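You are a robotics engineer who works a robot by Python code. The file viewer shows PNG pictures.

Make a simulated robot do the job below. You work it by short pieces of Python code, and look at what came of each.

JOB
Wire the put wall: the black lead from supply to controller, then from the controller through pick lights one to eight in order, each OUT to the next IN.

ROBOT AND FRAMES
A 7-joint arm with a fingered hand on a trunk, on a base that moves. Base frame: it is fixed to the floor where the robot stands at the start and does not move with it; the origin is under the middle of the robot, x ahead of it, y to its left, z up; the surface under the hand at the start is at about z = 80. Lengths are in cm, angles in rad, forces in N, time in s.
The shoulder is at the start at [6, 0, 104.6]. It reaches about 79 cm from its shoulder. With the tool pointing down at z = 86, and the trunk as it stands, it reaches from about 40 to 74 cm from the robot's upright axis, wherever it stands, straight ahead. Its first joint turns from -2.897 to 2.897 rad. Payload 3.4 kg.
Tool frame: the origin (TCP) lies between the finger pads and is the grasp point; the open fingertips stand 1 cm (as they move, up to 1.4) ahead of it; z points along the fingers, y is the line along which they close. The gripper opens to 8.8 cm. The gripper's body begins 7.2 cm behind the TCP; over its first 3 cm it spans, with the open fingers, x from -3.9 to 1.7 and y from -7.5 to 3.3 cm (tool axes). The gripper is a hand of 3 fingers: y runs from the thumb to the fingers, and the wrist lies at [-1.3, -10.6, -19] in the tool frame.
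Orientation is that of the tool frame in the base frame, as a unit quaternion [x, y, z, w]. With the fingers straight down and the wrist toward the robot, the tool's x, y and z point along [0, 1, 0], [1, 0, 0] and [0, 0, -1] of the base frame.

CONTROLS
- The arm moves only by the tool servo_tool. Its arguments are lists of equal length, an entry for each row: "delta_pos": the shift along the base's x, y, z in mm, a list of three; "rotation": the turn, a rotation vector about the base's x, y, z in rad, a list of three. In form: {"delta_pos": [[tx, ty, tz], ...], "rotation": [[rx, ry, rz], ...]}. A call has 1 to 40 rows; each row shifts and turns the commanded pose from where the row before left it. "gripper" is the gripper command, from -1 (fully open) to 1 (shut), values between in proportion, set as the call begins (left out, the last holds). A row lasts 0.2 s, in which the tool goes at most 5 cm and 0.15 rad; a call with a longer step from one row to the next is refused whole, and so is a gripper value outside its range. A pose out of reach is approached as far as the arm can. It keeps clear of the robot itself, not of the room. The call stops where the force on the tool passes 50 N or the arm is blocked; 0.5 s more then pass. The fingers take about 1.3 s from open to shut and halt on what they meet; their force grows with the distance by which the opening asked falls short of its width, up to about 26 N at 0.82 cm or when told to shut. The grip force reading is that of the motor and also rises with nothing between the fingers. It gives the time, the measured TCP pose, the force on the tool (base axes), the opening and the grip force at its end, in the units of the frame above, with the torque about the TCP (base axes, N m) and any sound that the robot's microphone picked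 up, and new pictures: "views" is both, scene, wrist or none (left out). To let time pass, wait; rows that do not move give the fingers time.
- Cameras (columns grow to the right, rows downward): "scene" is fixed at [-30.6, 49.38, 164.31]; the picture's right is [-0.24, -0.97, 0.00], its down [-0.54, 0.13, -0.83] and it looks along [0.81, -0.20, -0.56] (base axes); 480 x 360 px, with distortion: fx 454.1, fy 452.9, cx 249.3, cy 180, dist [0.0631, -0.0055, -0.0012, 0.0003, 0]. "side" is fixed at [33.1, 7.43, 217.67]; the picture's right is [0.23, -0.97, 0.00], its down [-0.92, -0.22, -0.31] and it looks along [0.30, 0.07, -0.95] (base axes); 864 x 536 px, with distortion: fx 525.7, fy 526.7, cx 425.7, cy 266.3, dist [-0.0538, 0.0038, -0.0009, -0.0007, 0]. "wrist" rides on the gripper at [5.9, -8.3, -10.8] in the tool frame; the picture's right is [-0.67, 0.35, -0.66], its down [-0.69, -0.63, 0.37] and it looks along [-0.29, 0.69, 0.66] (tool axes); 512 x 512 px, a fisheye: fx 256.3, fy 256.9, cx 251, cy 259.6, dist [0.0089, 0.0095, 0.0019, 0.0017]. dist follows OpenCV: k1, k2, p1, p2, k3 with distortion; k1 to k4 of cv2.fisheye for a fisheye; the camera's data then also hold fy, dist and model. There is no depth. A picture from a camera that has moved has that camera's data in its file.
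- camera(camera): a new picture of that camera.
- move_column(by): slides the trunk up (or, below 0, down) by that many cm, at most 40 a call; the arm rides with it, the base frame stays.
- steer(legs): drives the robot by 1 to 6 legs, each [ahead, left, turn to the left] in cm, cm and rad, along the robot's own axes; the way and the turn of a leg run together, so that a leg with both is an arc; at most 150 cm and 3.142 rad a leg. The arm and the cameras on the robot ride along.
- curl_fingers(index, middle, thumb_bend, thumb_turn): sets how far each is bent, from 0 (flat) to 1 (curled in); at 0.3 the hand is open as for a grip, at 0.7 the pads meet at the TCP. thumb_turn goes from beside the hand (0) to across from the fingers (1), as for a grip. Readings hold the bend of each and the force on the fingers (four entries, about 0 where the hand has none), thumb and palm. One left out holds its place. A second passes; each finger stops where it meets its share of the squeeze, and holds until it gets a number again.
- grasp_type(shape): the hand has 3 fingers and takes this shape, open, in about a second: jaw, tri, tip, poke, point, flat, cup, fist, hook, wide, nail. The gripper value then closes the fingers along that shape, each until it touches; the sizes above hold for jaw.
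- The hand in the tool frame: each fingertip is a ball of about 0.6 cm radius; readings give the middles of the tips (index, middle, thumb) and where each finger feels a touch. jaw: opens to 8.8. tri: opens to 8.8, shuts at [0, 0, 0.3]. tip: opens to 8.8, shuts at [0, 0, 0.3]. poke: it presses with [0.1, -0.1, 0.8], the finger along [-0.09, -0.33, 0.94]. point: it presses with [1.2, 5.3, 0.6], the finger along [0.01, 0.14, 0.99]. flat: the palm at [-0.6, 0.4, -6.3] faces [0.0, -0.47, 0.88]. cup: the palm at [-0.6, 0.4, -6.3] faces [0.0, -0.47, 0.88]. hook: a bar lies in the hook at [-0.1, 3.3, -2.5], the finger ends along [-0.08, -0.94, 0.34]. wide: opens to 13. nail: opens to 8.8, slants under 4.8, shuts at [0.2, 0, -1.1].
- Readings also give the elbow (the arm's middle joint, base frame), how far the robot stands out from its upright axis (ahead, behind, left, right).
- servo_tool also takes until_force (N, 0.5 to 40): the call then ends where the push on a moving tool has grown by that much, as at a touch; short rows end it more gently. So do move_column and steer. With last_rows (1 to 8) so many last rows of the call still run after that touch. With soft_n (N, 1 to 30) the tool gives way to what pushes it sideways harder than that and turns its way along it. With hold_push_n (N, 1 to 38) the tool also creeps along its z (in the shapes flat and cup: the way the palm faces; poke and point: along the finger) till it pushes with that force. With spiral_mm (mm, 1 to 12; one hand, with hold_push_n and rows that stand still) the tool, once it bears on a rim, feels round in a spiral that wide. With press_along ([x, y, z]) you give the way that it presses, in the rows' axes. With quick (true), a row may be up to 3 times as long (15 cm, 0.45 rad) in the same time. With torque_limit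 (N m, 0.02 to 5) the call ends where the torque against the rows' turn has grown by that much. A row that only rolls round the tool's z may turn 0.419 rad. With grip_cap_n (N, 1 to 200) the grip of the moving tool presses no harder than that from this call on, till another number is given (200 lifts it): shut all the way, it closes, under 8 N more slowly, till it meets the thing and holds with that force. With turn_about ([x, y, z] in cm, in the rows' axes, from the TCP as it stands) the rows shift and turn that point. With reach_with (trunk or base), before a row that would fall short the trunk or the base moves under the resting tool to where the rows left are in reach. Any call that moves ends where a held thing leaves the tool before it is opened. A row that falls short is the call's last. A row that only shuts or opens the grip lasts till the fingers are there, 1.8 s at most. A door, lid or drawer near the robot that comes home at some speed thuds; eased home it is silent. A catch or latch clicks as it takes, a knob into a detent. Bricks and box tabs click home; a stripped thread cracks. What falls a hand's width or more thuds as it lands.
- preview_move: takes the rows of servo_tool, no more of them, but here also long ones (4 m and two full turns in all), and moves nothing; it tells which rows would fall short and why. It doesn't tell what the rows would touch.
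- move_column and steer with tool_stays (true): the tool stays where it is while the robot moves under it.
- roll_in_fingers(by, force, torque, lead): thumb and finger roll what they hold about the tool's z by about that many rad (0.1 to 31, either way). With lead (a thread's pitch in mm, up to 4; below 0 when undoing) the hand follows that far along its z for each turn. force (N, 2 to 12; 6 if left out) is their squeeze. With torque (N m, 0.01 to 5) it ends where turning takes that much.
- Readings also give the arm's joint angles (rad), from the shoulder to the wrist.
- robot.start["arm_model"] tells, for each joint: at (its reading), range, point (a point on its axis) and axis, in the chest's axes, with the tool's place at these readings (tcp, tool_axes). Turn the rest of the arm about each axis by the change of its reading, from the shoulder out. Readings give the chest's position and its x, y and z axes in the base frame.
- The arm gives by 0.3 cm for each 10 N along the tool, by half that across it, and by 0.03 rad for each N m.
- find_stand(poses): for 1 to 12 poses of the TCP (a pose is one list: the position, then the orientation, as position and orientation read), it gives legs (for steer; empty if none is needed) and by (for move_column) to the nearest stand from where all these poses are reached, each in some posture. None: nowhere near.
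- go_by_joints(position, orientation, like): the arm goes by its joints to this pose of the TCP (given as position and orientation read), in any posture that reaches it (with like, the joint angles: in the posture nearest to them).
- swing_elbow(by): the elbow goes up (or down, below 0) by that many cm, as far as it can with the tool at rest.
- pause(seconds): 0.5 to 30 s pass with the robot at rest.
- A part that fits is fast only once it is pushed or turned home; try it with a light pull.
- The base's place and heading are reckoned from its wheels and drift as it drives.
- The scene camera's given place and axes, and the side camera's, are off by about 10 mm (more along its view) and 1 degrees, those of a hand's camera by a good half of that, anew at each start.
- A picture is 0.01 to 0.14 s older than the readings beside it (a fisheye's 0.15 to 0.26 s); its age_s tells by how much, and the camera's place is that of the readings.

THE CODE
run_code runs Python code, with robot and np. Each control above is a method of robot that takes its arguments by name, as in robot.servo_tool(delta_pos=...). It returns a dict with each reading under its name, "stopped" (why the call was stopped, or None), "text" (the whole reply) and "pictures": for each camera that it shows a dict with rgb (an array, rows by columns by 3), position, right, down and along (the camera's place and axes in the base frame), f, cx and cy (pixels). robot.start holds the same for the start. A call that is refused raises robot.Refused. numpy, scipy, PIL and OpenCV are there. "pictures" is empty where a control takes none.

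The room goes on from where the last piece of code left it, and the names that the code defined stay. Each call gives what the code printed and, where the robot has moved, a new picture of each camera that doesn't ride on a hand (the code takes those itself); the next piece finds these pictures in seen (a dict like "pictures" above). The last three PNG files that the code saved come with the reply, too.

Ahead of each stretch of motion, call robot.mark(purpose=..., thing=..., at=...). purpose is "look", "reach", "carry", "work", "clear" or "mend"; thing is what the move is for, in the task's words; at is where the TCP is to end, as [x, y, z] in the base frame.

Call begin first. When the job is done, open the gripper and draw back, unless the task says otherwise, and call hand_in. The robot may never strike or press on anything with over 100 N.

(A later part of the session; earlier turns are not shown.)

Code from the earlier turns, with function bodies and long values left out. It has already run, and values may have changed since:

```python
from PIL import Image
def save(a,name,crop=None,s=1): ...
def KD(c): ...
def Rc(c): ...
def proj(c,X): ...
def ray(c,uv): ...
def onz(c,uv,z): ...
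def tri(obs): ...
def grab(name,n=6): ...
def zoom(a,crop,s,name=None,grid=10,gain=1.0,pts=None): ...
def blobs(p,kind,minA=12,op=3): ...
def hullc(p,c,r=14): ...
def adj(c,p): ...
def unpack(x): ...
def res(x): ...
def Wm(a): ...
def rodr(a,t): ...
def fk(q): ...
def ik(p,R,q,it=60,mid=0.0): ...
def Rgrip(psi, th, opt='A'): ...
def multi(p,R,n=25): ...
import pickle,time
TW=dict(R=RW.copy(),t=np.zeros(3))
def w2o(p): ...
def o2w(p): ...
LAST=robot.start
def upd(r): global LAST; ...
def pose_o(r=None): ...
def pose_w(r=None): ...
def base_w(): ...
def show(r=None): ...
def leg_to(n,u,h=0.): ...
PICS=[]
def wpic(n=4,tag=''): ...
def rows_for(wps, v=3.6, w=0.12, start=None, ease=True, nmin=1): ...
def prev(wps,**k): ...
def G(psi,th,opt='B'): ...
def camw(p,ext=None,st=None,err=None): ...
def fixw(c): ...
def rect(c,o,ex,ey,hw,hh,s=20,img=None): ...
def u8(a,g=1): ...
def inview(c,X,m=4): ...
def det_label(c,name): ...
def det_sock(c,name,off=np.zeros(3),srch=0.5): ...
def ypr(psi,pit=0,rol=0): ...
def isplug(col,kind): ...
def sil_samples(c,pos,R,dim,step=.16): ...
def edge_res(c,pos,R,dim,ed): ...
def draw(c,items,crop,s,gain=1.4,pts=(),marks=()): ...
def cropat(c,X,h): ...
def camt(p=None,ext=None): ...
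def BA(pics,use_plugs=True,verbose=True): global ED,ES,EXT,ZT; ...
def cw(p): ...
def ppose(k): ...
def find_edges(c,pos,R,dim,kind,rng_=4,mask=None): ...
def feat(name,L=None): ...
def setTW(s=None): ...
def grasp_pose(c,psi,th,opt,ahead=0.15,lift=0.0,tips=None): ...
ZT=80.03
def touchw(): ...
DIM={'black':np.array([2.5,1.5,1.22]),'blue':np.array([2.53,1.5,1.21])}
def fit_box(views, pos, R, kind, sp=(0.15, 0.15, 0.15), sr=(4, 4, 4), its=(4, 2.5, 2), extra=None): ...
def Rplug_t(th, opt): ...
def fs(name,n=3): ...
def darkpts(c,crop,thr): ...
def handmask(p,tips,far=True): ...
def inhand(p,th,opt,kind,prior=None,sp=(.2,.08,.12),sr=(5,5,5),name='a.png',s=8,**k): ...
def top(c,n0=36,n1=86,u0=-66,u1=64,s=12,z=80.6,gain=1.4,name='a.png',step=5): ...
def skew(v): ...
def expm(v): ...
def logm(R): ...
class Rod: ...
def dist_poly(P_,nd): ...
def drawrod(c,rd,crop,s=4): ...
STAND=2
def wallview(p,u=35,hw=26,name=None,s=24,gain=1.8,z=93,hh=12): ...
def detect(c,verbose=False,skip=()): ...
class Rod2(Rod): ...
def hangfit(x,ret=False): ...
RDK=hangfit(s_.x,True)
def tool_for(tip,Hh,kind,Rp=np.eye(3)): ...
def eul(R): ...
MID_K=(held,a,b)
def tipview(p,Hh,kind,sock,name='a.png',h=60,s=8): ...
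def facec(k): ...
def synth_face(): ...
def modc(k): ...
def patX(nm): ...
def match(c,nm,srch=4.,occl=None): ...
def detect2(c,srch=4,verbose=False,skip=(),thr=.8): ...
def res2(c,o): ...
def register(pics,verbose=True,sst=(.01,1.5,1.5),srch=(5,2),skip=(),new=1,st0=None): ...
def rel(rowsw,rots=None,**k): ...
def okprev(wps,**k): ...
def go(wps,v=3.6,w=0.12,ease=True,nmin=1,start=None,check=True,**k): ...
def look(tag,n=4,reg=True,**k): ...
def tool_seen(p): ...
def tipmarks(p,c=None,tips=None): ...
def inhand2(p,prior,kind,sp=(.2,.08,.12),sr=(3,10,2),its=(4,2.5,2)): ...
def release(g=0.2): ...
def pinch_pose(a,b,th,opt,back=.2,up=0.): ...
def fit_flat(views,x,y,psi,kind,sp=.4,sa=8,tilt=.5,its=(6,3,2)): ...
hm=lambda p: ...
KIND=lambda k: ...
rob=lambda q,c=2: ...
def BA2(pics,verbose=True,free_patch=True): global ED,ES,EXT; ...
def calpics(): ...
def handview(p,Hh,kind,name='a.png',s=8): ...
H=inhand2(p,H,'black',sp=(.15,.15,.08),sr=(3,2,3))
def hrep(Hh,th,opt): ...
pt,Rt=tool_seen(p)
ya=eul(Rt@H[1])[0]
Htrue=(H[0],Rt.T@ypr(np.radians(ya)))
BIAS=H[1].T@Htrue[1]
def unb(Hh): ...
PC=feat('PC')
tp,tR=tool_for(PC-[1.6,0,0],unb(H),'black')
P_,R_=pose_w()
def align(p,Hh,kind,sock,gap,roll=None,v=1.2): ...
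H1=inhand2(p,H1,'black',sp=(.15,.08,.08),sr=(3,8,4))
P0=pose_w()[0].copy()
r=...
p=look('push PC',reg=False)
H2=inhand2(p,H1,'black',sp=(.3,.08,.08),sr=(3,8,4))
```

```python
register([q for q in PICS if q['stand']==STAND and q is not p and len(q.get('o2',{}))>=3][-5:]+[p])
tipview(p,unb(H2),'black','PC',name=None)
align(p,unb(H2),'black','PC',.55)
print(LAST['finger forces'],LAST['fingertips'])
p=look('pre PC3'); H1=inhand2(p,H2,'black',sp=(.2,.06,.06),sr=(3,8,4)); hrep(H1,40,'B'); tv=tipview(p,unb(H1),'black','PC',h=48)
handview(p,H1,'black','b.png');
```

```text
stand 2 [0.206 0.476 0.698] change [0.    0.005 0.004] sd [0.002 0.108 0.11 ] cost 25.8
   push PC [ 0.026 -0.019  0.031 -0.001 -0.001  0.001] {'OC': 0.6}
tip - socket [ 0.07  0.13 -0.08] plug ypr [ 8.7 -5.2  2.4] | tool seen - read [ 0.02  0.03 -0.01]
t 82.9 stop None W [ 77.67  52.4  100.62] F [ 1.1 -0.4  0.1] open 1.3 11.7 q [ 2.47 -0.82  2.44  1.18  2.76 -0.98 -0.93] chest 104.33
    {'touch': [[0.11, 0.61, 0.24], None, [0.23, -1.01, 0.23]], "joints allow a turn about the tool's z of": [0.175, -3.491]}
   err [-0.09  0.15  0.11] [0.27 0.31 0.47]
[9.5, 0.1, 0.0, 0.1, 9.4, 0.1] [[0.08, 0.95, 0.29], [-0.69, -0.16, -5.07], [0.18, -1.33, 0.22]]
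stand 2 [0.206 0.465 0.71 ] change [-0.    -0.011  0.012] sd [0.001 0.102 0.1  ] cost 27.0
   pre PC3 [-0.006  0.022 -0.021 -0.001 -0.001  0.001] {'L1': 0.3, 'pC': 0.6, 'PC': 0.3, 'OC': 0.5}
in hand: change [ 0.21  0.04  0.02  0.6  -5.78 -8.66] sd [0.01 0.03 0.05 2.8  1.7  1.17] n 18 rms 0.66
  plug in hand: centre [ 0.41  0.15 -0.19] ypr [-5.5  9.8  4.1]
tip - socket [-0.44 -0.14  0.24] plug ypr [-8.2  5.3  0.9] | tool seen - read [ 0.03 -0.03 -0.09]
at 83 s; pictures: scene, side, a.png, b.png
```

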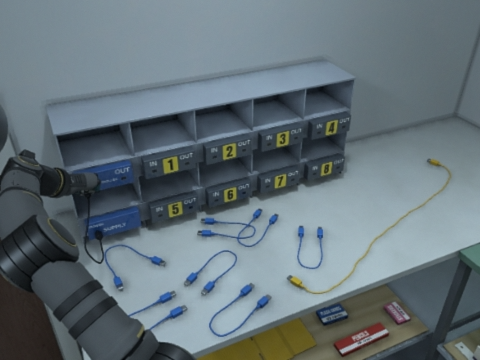

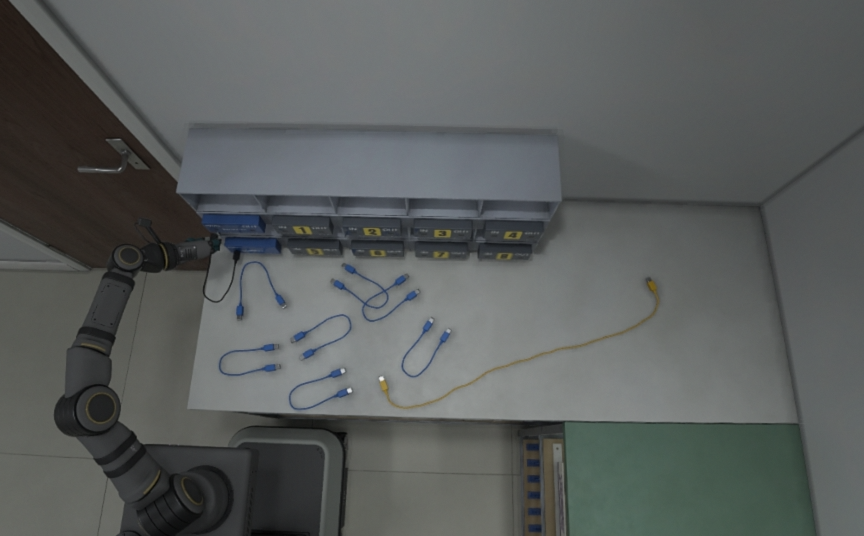

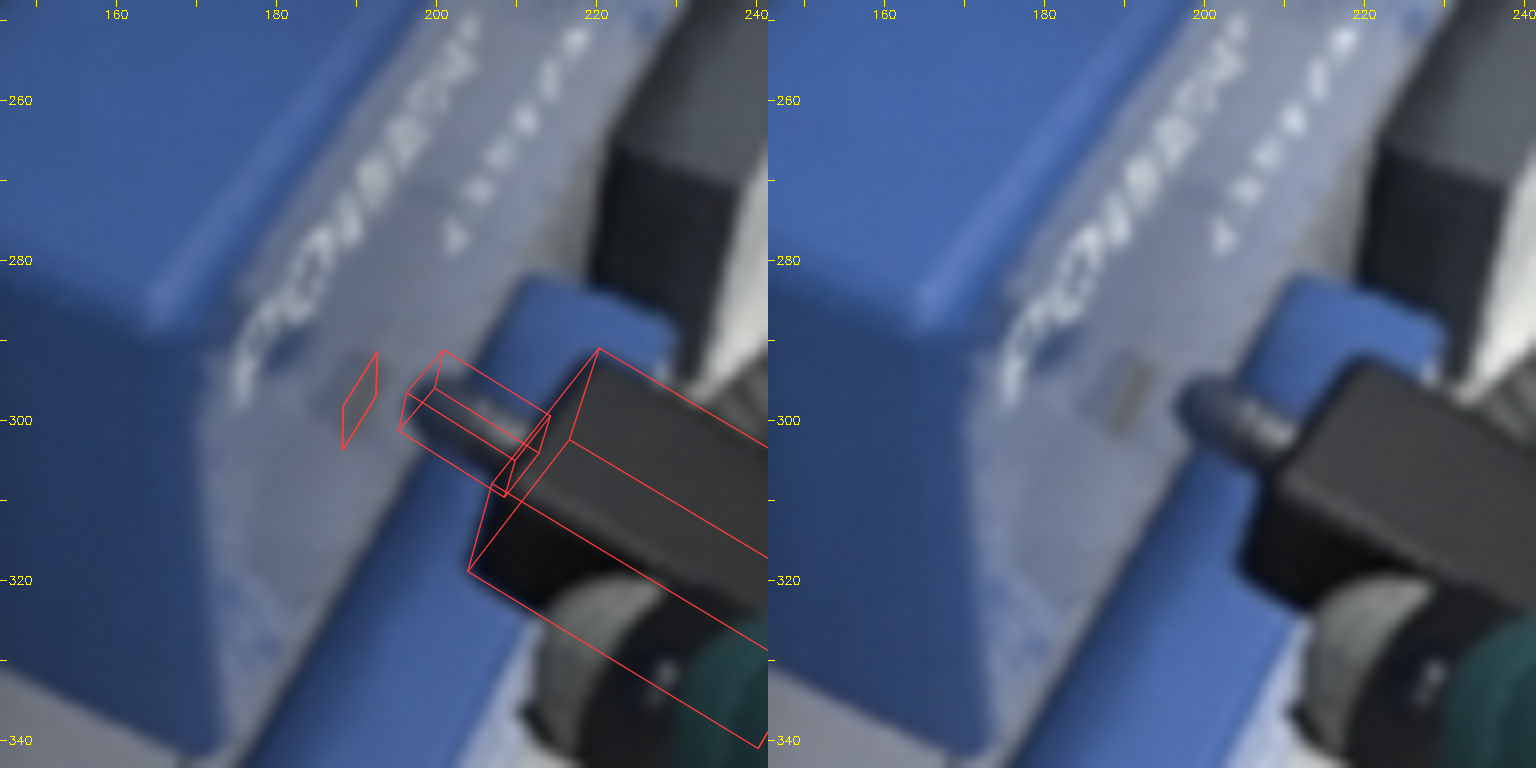

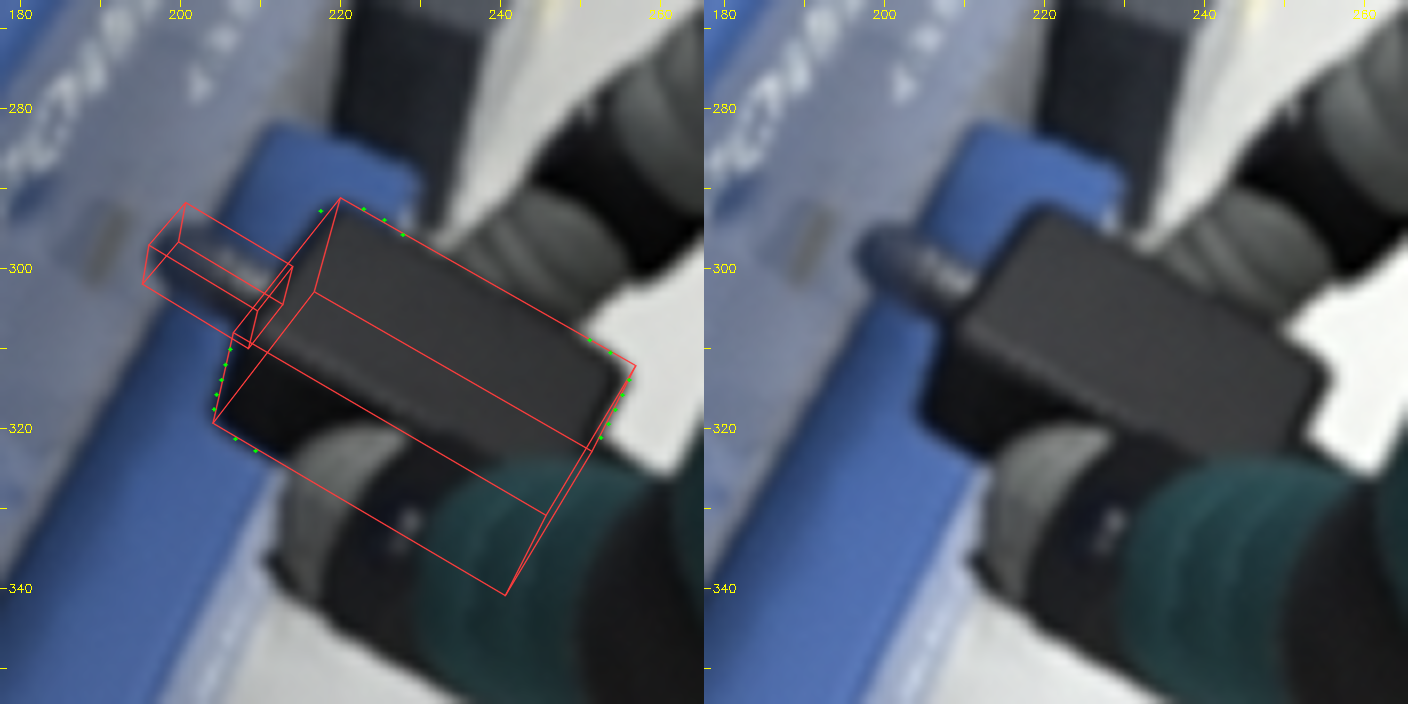

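```python
def align(p,Hh,kind,sock,gap,roll=None,v=1.2,**k):
    pt,Rt=tool_seen(p); Rp=np.eye(3) if roll is None else ypr(0,0,np.radians(roll))
    tp,tR=tool_for(feat(sock)-[gap,0,0],Hh,kind,Rp)
    return go([(tp,tR)],v=v,w=.1,start=(pt,Rt),nmin=2,**k)
align(p,unb(H1),'black','PC',.35,grip_cap_n=11.5)
print(LAST['finger forces'],LAST['fingertips'])
p=look('pre PC4'); H1=inhand2(p,H1,'black',sp=(.2,.04,.04),sr=(3,8,4)); hrep(H1,40,'B'); tv=tipview(p,unb(H1),'black','PC',h=48)
```

```text
t 84.5 stop None W [ 78.04  52.09 100.72] F [-0.4 -1.3  0. ] open 1.36 5.7 q [ 2.52 -0.78  2.49  1.19  2.76 -0.94 -1.13] chest 104.33
    {'touch': [[0.1, 0.57, 0.33], None, [0.13, -0.94, 0.23]], "joints allow a turn about the tool's z of": [0.175, -2.967]}
   err [ 0.25 -0.06  0.19] [-0.31  0.07 -0.22]
[4.1, 0.0, 0.0, 0.0, 4.1, 0.0] [[0.02, 0.98, 0.28], [-0.8, -0.2, -4.96], [0.17, -1.45, 0.21]]
stand 2 [0.205 0.464 0.728] change [-0.    -0.001  0.019] sd [0.001 0.105 0.101] cost 26.9
   pre PC4 [-0.054  0.028 -0.068  0.001  0.     0.002] {'L1': 0.1, 'pC': 0.6, 'OC': 0.3}
in hand: change [-0.02  0.01  0.    0.91  0.16  0.15] sd [0.01 0.02 0.03 2.81 1.8  1.23] n 20 rms 0.43
  plug in hand: centre [ 0.39  0.16 -0.19] ypr [-5.3  9.7  5. ]
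tip - socket [-0.31  0.    0.01] plug ypr [-0.  -0.1  0.7] | tool seen - read [-0.17  0.05 -0.18]
at 85 s; pictures: scene, side, a.png
```

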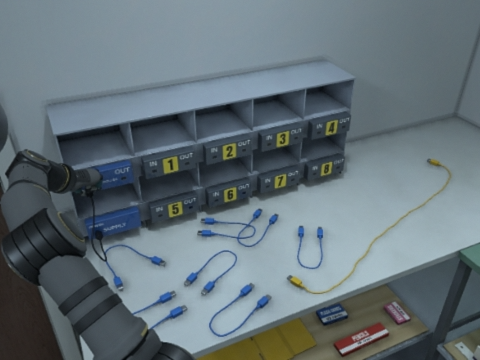

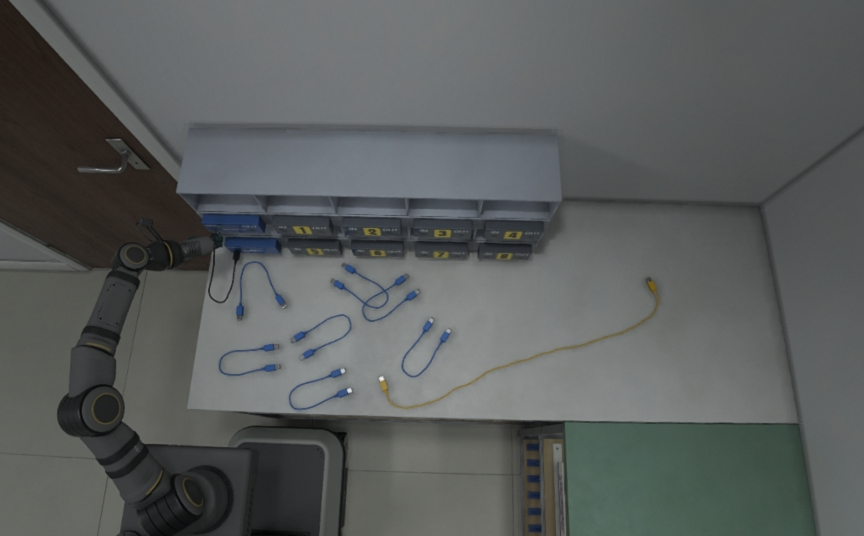

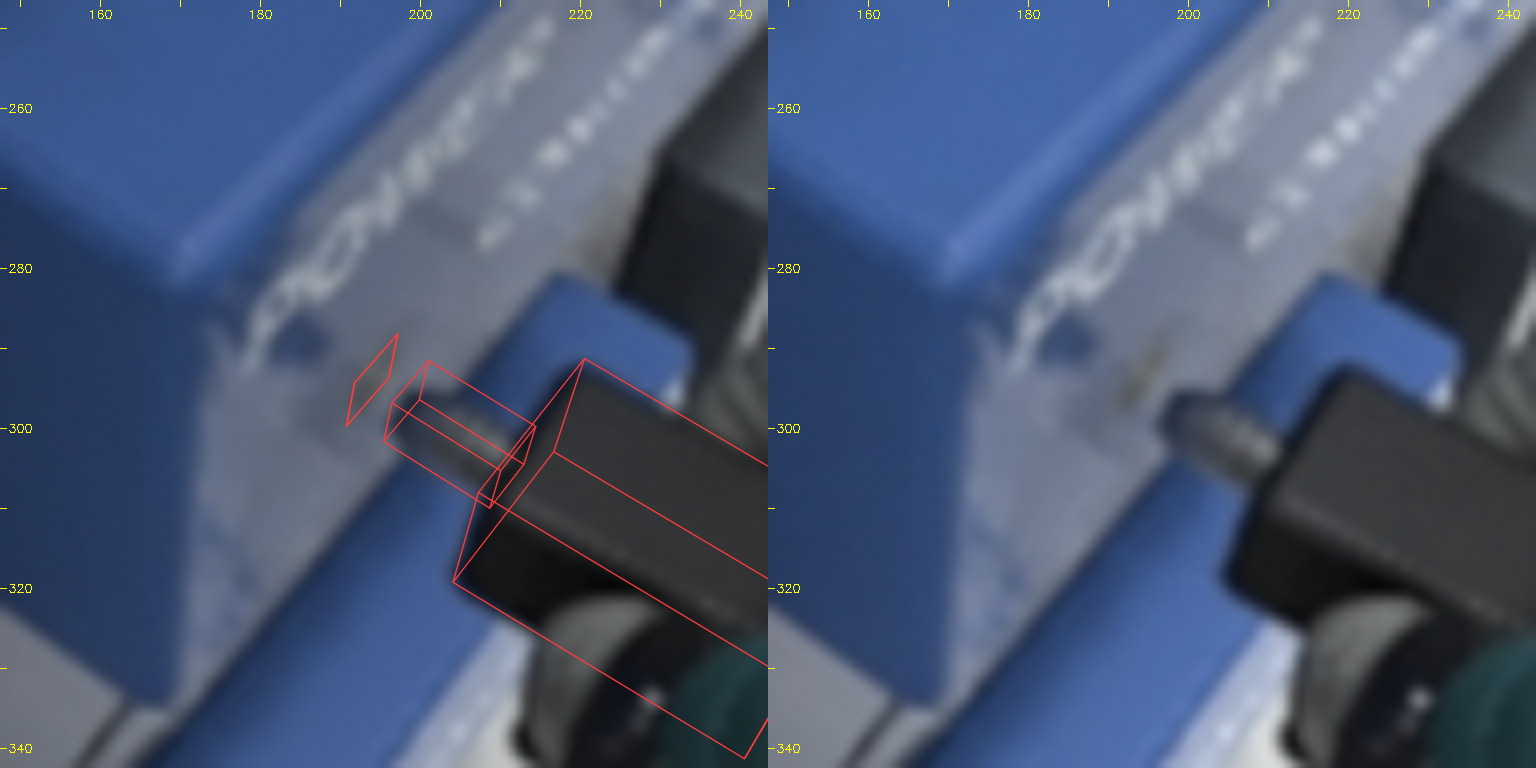

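```python
P0=pose_w()[0].copy()
r=rel([[.1,0,0]]*9,until_force=2.5)
print('moved',pose_w()[0]-P0)
print(r['finger forces'],r['fingertips'])
p=look('push PC2'); H2=inhand2(p,H1,'black',sp=(.3,.05,.05),sr=(3,8,8)); hrep(H2,40,'B'); tv=tipview(p,unb(H2),'black','PC',h=40,s=10)
```

```text
t 86.9 stop stopped in row 9: the force on the tool changed by as much as was asked; the commanded pose now lies on the row's line, as far along as the tool got W [ 78.28  52.05 100.73] F [-0.7  0.6 -0.3] open 1.36 7.8 q [ 2.54 -0.8   2.5   1.15  2.77 -0.95 -1.14] chest 104.33
    {'touch': [[0.19, 0.69, 0.28], None, [0.06, -1.0, 0.18]], "joints allow a turn about the tool's z of": [0.175, -2.967], 'stopped in row 9': "the force on the tool changed by as much as was asked; the commanded pose now lies on the row's line, as far along as the tool got"}
moved [ 0.257 -0.043  0.01 ]
[5.8, 0.1, 0.0, 0.0, 5.8, 0.1] [[0.02, 0.98, 0.28], [-0.8, -0.2, -4.96], [0.03, -1.36, 0.23]]
stand 2 [0.206 0.528 0.686] change [ 0.001  0.064 -0.042] sd [0.002 0.113 0.11 ] cost 24.6
   push PC2 [-0.026  0.004 -0.013  0.     0.001 -0.001] {'OC': 0.2}
in hand: change [-0.06 -0.02  0.01 -0.4  -0.1   0.04] sd [0.01 0.03 0.04 2.76 1.65 1.15] n 21 rms 0.28
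  plug in hand: centre [ 0.32  0.15 -0.19] ypr [-5.3  9.8  4.6]
tip - socket [ 0.14 -0.09 -0.02] plug ypr [-0.1 -0.1  0.3] | tool seen - read [ 0.09  0.04 -0.23]
at 87 s; pictures: scene, side, a.png
```

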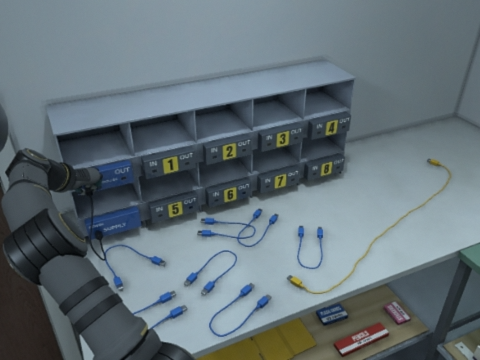

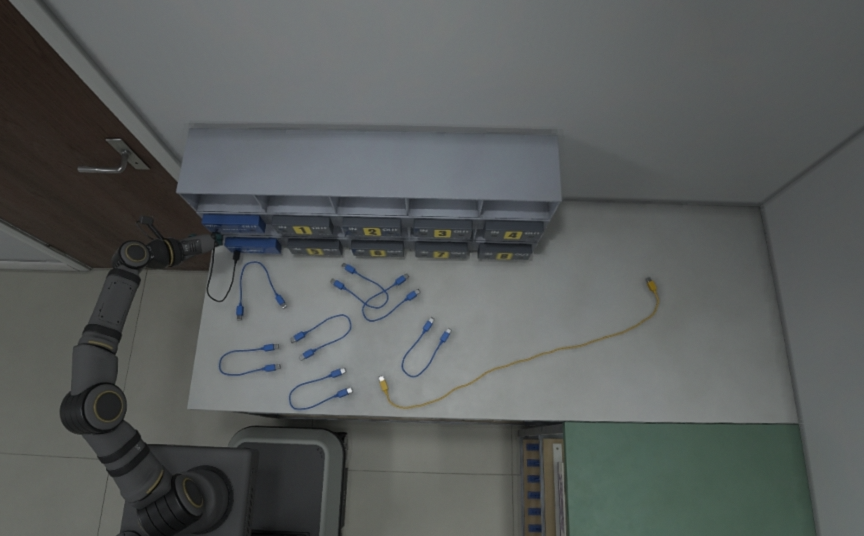

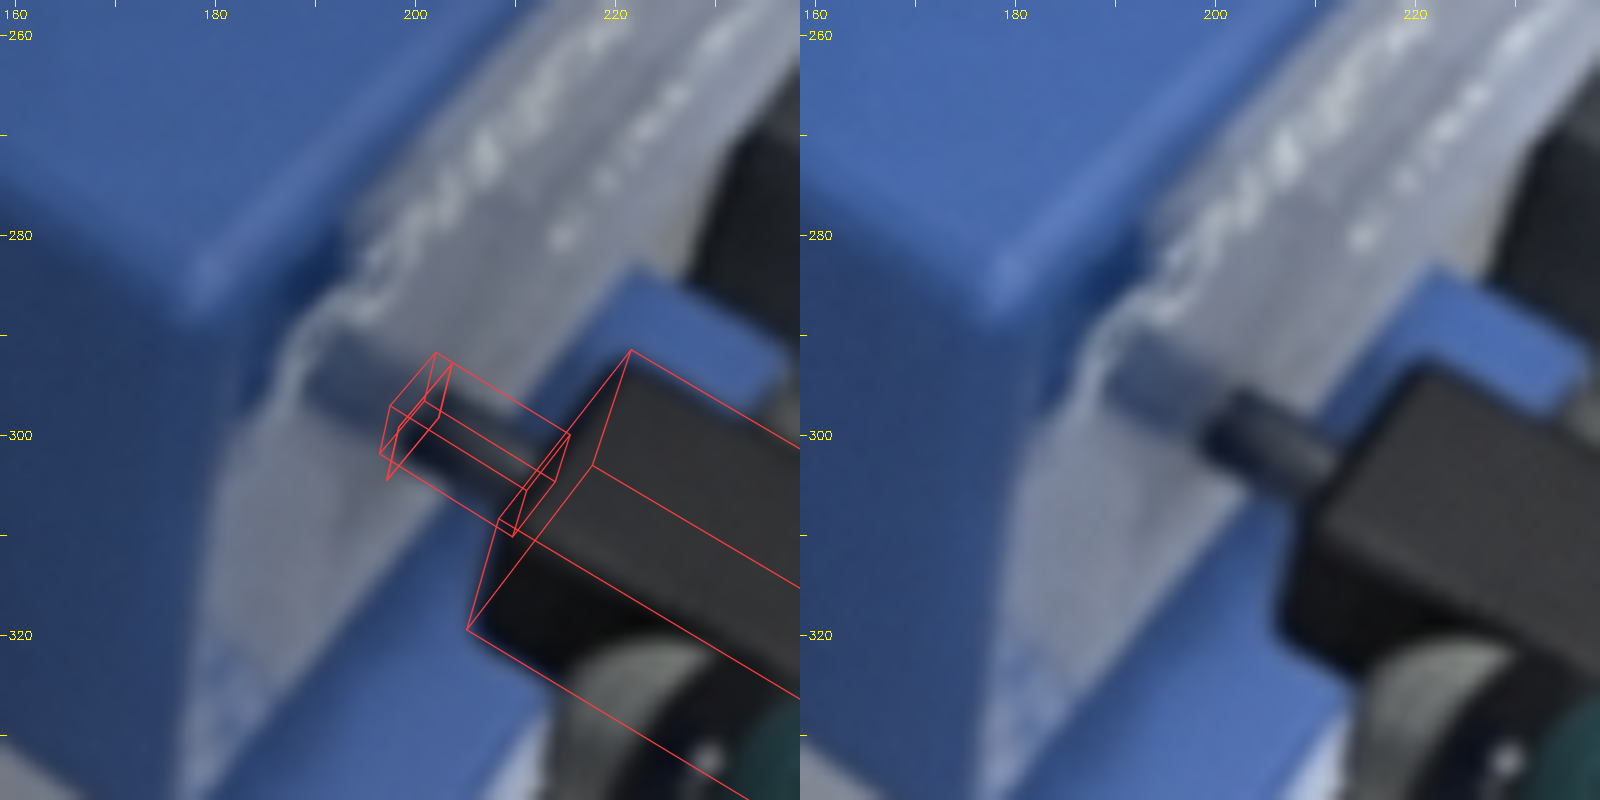

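```python
P0=pose_w()[0].copy()
r=rel([[.1,0,0]]*13,until_force=9)
print('moved',pose_w()[0]-P0)
print(r['finger forces'],r['fingertips'])
p=look('push PC3',reg=False); H2=inhand2(p,H2,'black',sp=(.3,.05,.05),sr=(3,8,8)); hrep(H2,40,'B'); tv=tipview(p,unb(H2),'black','PC',h=40,s=10)
```

```text
t 90.3 stop stopped in row 12: the force on the tool changed by as much as was asked; the commanded pose now lies on the row's line, as far along as the tool got W [ 78.93  52.1  100.56] F [-6.3 -1.3  0.9] open 1.26 11.5 q [ 2.57 -0.83  2.51  1.09  2.79 -0.97 -1.15] chest 104.36
    {'touch': [[0.08, 0.69, 0.32], None, [0.03, -0.93, 0.28]], "joints allow a turn about the tool's z of": [0.175, -2.967], 'stopped in row 12': "the force on the tool changed by as much as was asked; the commanded pose now lies on the row's line, as far along as the tool got"}
moved [ 0.665  0.055 -0.17 ]
[10.7, 0.0, 0.0, 0.1, 9.9, 0.0] [[0.02, 0.98, 0.28], [-0.8, -0.2, -4.96], [0.0, -1.3, 0.2]]
in hand: change [-0.23 -0.03  0.01 -0.71  2.34  0.44] sd [0.01 0.03 0.04 2.78 1.71 1.25] n 19 rms 0.34
  plug in hand: centre [ 0.1   0.14 -0.22] ypr [-4.7  7.5  3.8]
tip - socket [ 0.49 -0.14  0.06] plug ypr [ 0.1 -2.5 -0.5] | tool seen - read [ 0.   -0.06  0.1 ]
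at 90 s; pictures: scene, side, a.png
```

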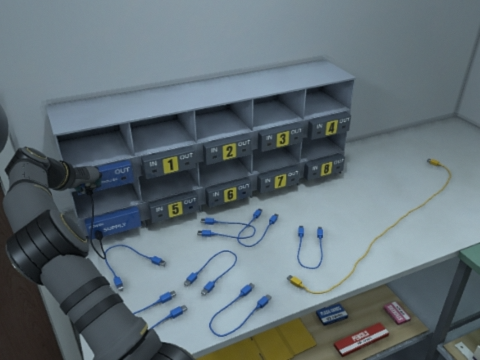

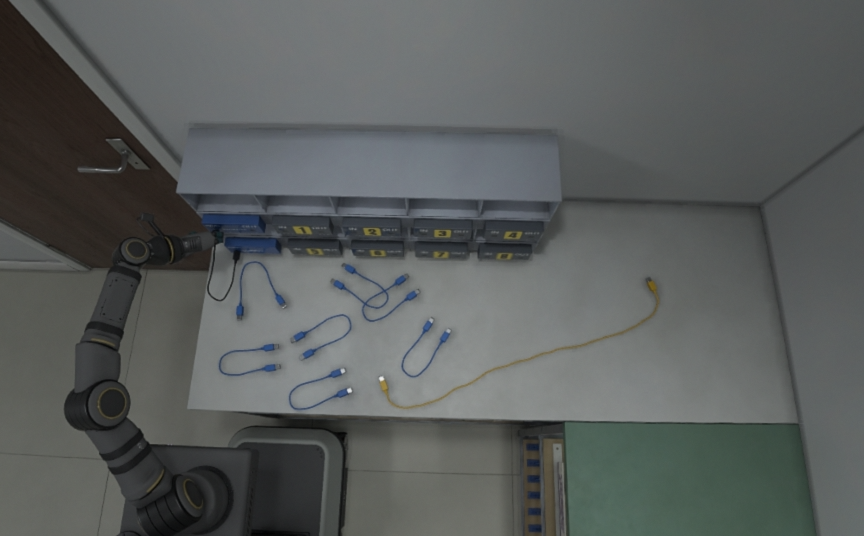

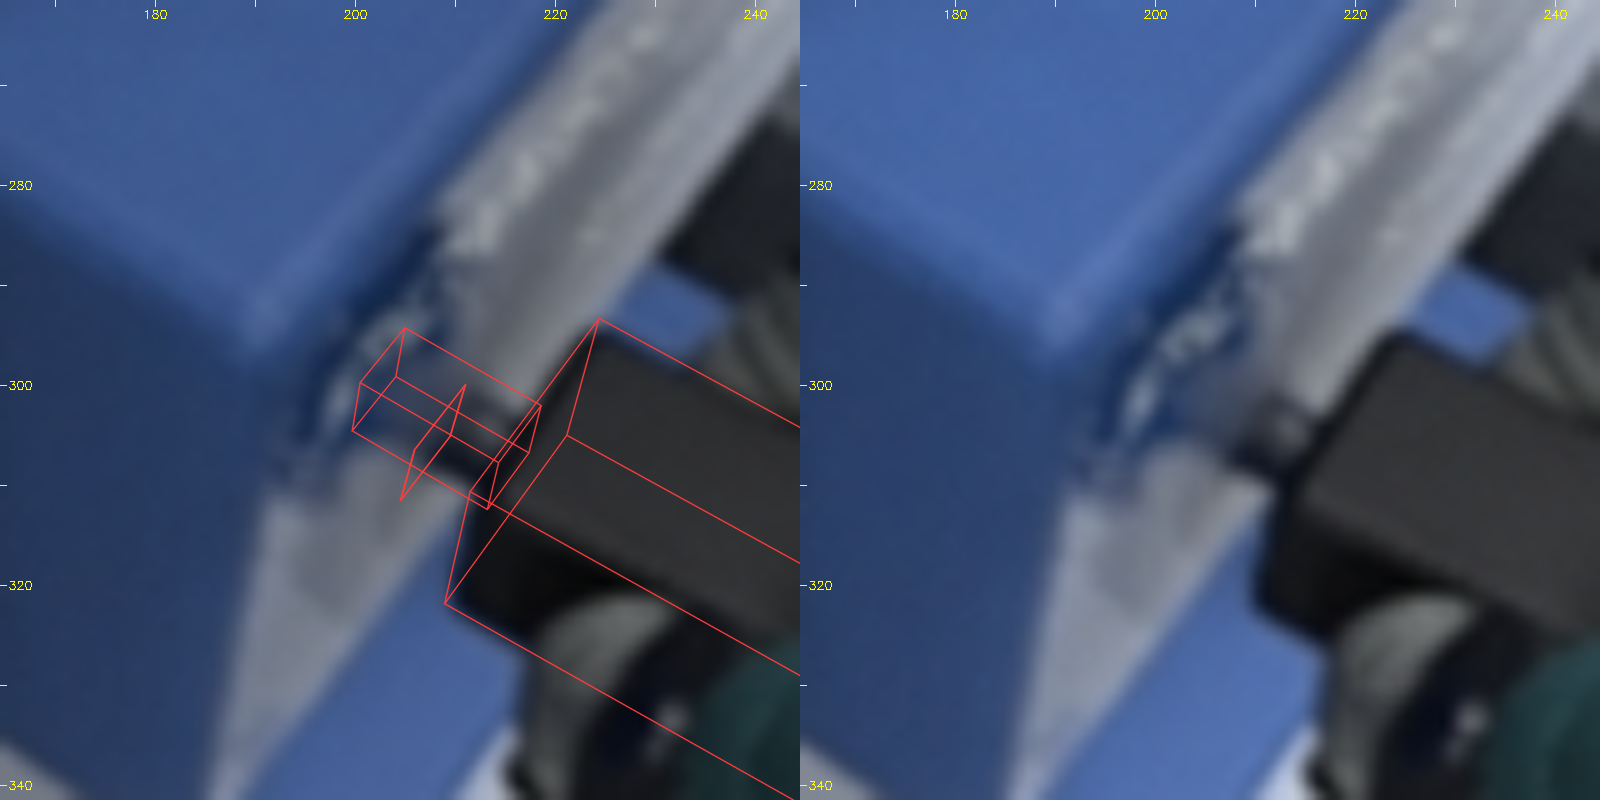

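```python
P0=pose_w()[0].copy()
r=rel([[.1,0,0]]*10,until_force=9,grip_cap_n=200)
print('moved',pose_w()[0]-P0)
print(r['finger forces'],r['fingertips'])
p=look('push PC4',reg=False); H2=inhand2(p,H2,'black',sp=(.3,.05,.05),sr=(3,8,8)); hrep(H2,40,'B'); tv=tipview(p,unb(H2),'black','PC',h=40,s=10)
```

```text
t 92.8 stop stopped in row 10: the force on the tool changed by as much as was asked; the commanded pose now lies on the row's line, as far along as the tool got W [ 79.44  51.93 100.61] F [-8.7 -0.7 -1.3] open 1.01 25.7 q [ 2.59 -0.86  2.52  1.04  2.8  -1.   -1.16] chest 104.36
    {'touch': [[0.12, 0.78, 0.28], None, [0.02, -0.92, 0.22]], "joints allow a turn about the tool's z of": [0.175, -2.793], 'heard': 'snap', 'stopped in row 10': "the force on the tool changed by as much as was asked; the commanded pose now lies on the row's line, as far along as the tool got"}
moved [ 0.507 -0.167  0.05 ]
[23.4, 0.0, 0.0, 0.1, 23.2, 0.1] [[0.18, 0.91, 0.33], [-0.8, -0.2, -4.96], [0.0, -1.3, 0.2]]
in hand: change [-0.05  0.01 -0.01  0.01 -3.66  1.74] sd [0.02 0.03 0.04 2.94 2.82 2.17] n 13 rms 0.22
  plug in hand: centre [ 0.05  0.15 -0.24] ypr [-3.1 11.2  3.6]
tip - socket [ 0.91 -0.07  0.13] plug ypr [ 1.5  1.  -0.4] | tool seen - read [-0.04  0.12 -0.01]
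at 93 s; pictures: scene, side, a.png
```

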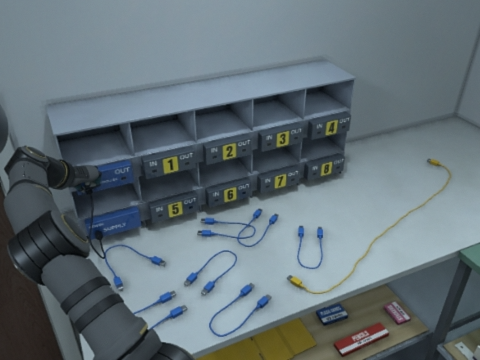

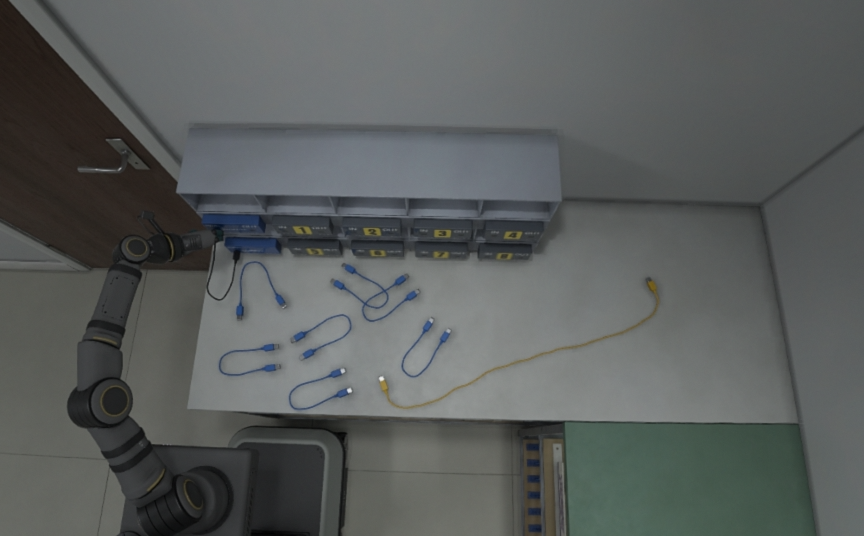

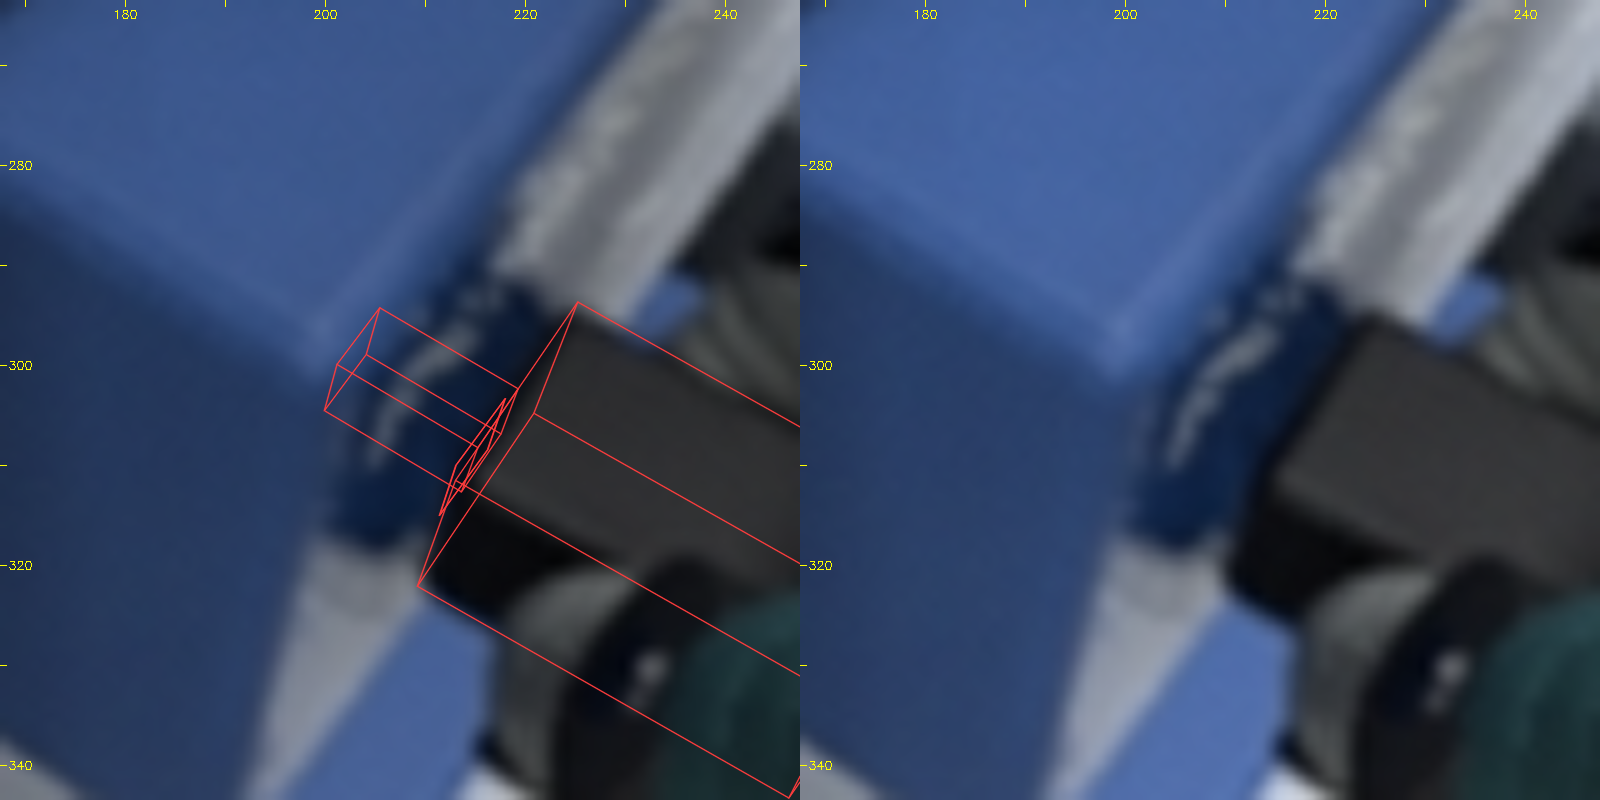

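```python
def pulltest(want=3.0):
    F=(TW['R'].T@np.array(LAST.get('mean force',LAST['contact_force'])))[0]; d=min(1.1,(want-F)/15.)
    r=rel([[-d*.4,0,0],[-d*.35,0,0],[-d*.25,0,0],[0,0,0],[0,0,0]])
    F=(TW['R'].T@np.array(r['mean force'])); print('PULL',round(d,2),F.round(1),r.get('heard')); return F[0]
F=pulltest()
p=look('pull PC',reg=False); H3=inhand2(p,H2,'black',sp=(.3,.05,.05),sr=(3,8,8)); tv=tipview(p,unb(H3),'black','PC',h=40,s=10)
if F>1.5 and tv[0][0]>.7:
    robot.mark(purpose='clear',thing='black lead plug in controller',at=LAST['position']); release()
cs,cd=fs('scene',6),fs('side',6)
top(cd,u0=-26,u1=66,s=17,name='b.png');
```

```text
t 94.4 stop None W [ 79.06  52.06 100.54] F [ 4.5 -1.5 -1.5] open 0.94 26.0 q [ 2.57 -0.82  2.51  1.1   2.79 -0.96 -1.15] chest 104.49
    {'mean force': [4.69, 0.06, -1.25], 'touch': [[0.09, 0.76, 0.31], None, [0.26, -0.94, 0.26]], "joints allow a turn about the tool's z of": [0.175, -2.967]}
PULL 0.78 [ 4.6 -0.9 -1.2] None
in hand: change [ 0.32 -0.03  0.02 -0.42 -0.91 -5.43] sd [0.01 0.03 0.04 2.79 1.95 1.38] n 17 rms 0.35
tip - socket [0.74 0.01 0.04] plug ypr [-3.   2.1 -0.6] | tool seen - read [-0.15  0.27 -0.08]
t 96.7 stop None W [ 79.    52.2  100.68] F [-0.5 -0.1 -0.1] open 3.51 0.1 q [ 2.57 -0.83  2.51  1.1   2.79 -0.97 -1.15] chest 104.48
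    {'mean force': [0.75, -0.19, -0.18], "joints allow a turn about the tool's z of": [0.175, -2.967]}
at 97 s; pictures: scene, side, a.png, b.png
```

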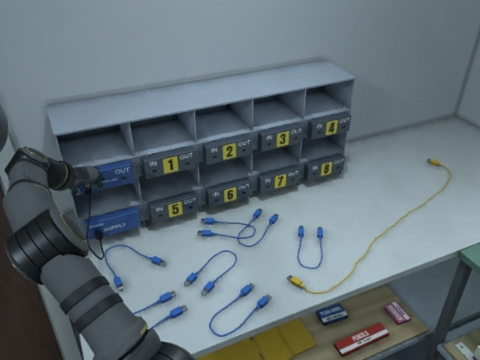

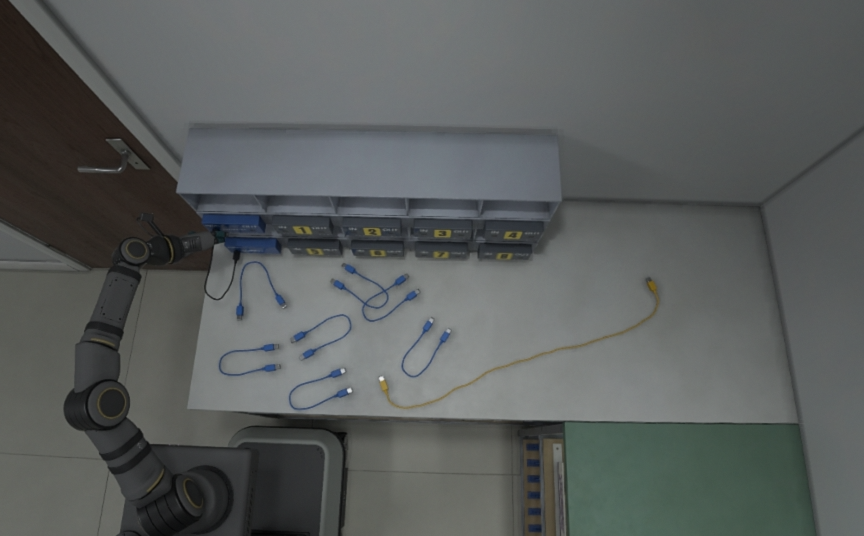

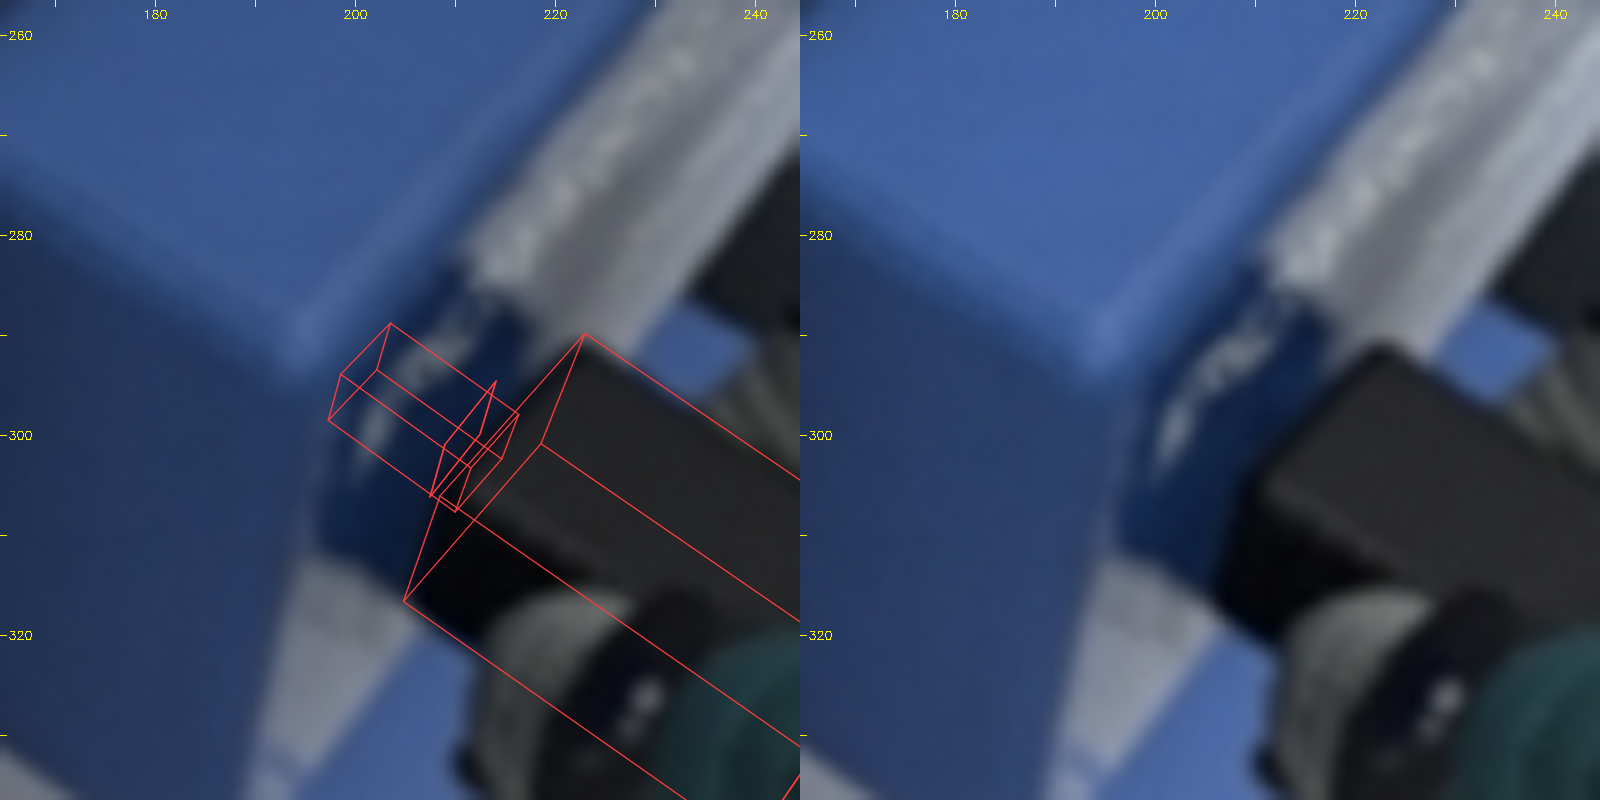

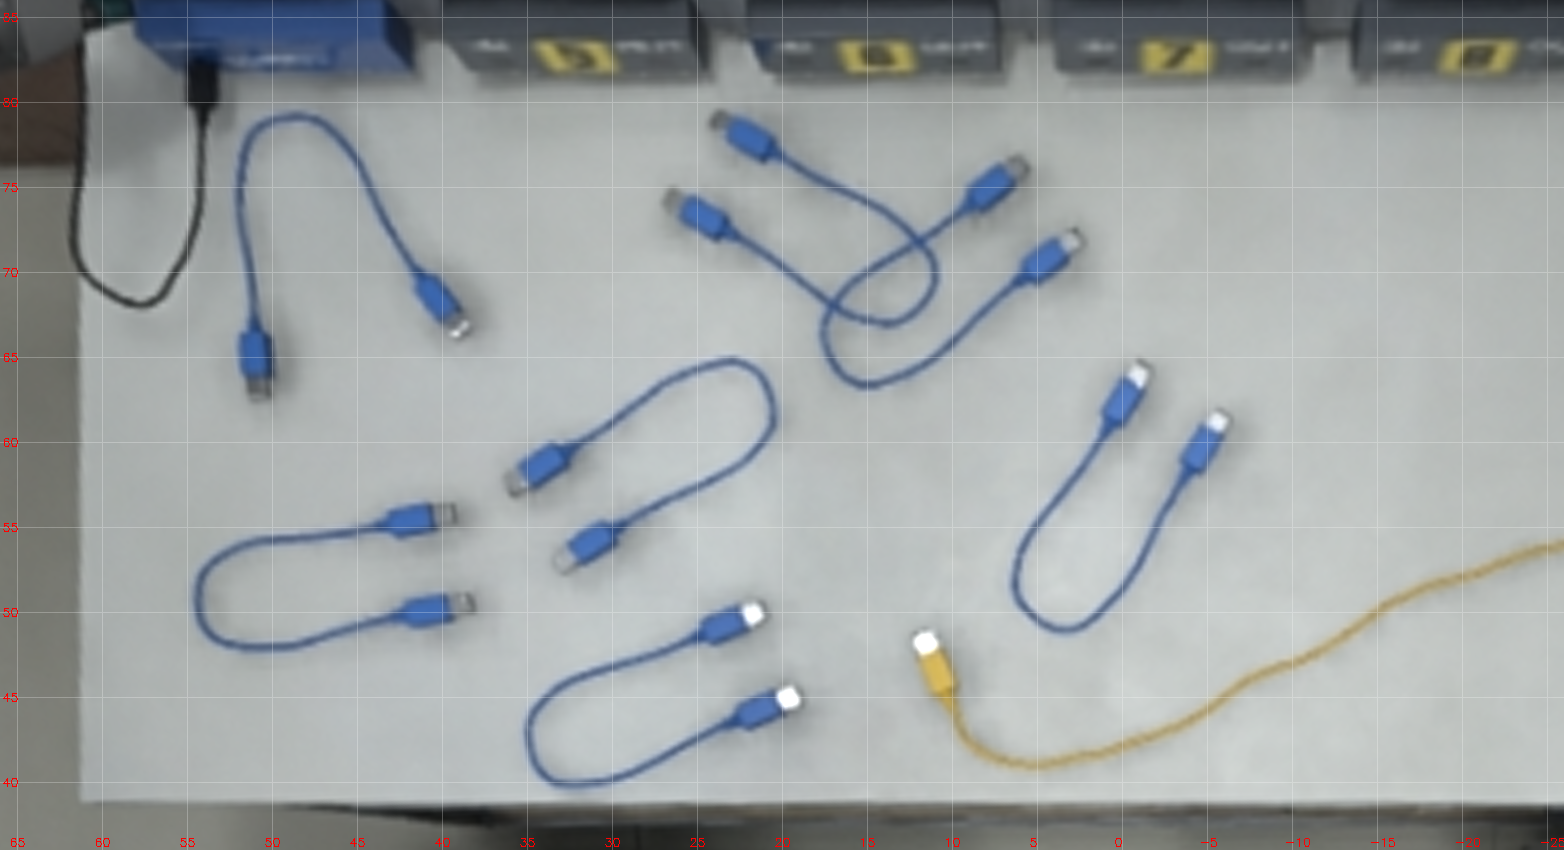

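```python
pq=[q for q in PICS if q['tag']=='grip k2'][-1]; ct=camt(pq); ims=[]
for th in (35,45,55,65):
    Rn=Rplug_t(th,'A'); a=np.array([0.05,-.2,.3])+Rn@np.array([.2,0,-.15])
    it=[(a,Rn,DIM['blue']),(a+Rn[:,0]*1.92,Rn,[1.25,1.17,.8]),(a-Rn[:,0]*1.85,Rn,[1.1,.6,.6])]
    ims.append(draw(ct,it,np.array((180,270,290,380)),3.5,gain=1.5)); print(th,'cam in plug frame',(Rn.T@ct['position']).round(1))
Image.fromarray(np.hstack(ims)).save('a.png')
# does the model hold the toppled state seen with the black lead?
t0=time.time()
for mu in (.3,.6):
    rd=RDK.clone(); rd.zt=ZT; rd.mu=mu; rd.path([((62.5,58.9,114.1),0),((66,58,112.2),0),((70.5,53.4,100.3),0)],ds=1)
    for i in range(6): rd.step((70.5,53.4,100.3),np.eye(3),its=60,outer=3)
    print(mu,rd.free(),time.time()-t0)
print(MID_K[1],eul(MID_K[2]))
```

```text
35 cam in plug frame [-11.2  -7.9   5.9]
45 cam in plug frame [-12.1  -7.9   3.9]
55 cam in plug frame [-12.5  -7.9   1.7]
65 cam in plug frame [-12.6  -7.9  -0.5]
  held [ 66.   58.  112.2] 0 free [59.4 58.5 82.5] ypr [ 79. -89. -82.] N 0.0
  held [ 70.5  53.4 100.3] 0 free [59.  57.1 81.7] ypr [ 74. -42. -45.] N 0.91
0.3 (array([59.033, 57.151, 81.66 ]), array([ 73.564, -42.101, -45.645])) 2.0000369548797607
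  held [ 66.   58.  112.2] 0 free [59.4 58.5 82.5] ypr [ 79. -89. -82.] N 0.0
  held [ 70.5  53.4 100.3] 0 free [59.  57.1 81.7] ypr [ 73. -42. -45.] N 0.91
0.6 (array([59.014, 57.118, 81.66 ]), array([ 73.59 , -42.111, -45.435])) 3.804237127304077
[58.18  55.974 81.125] [ 96.207 -28.611 -13.883]
at 97 s; pictures: a.png
```

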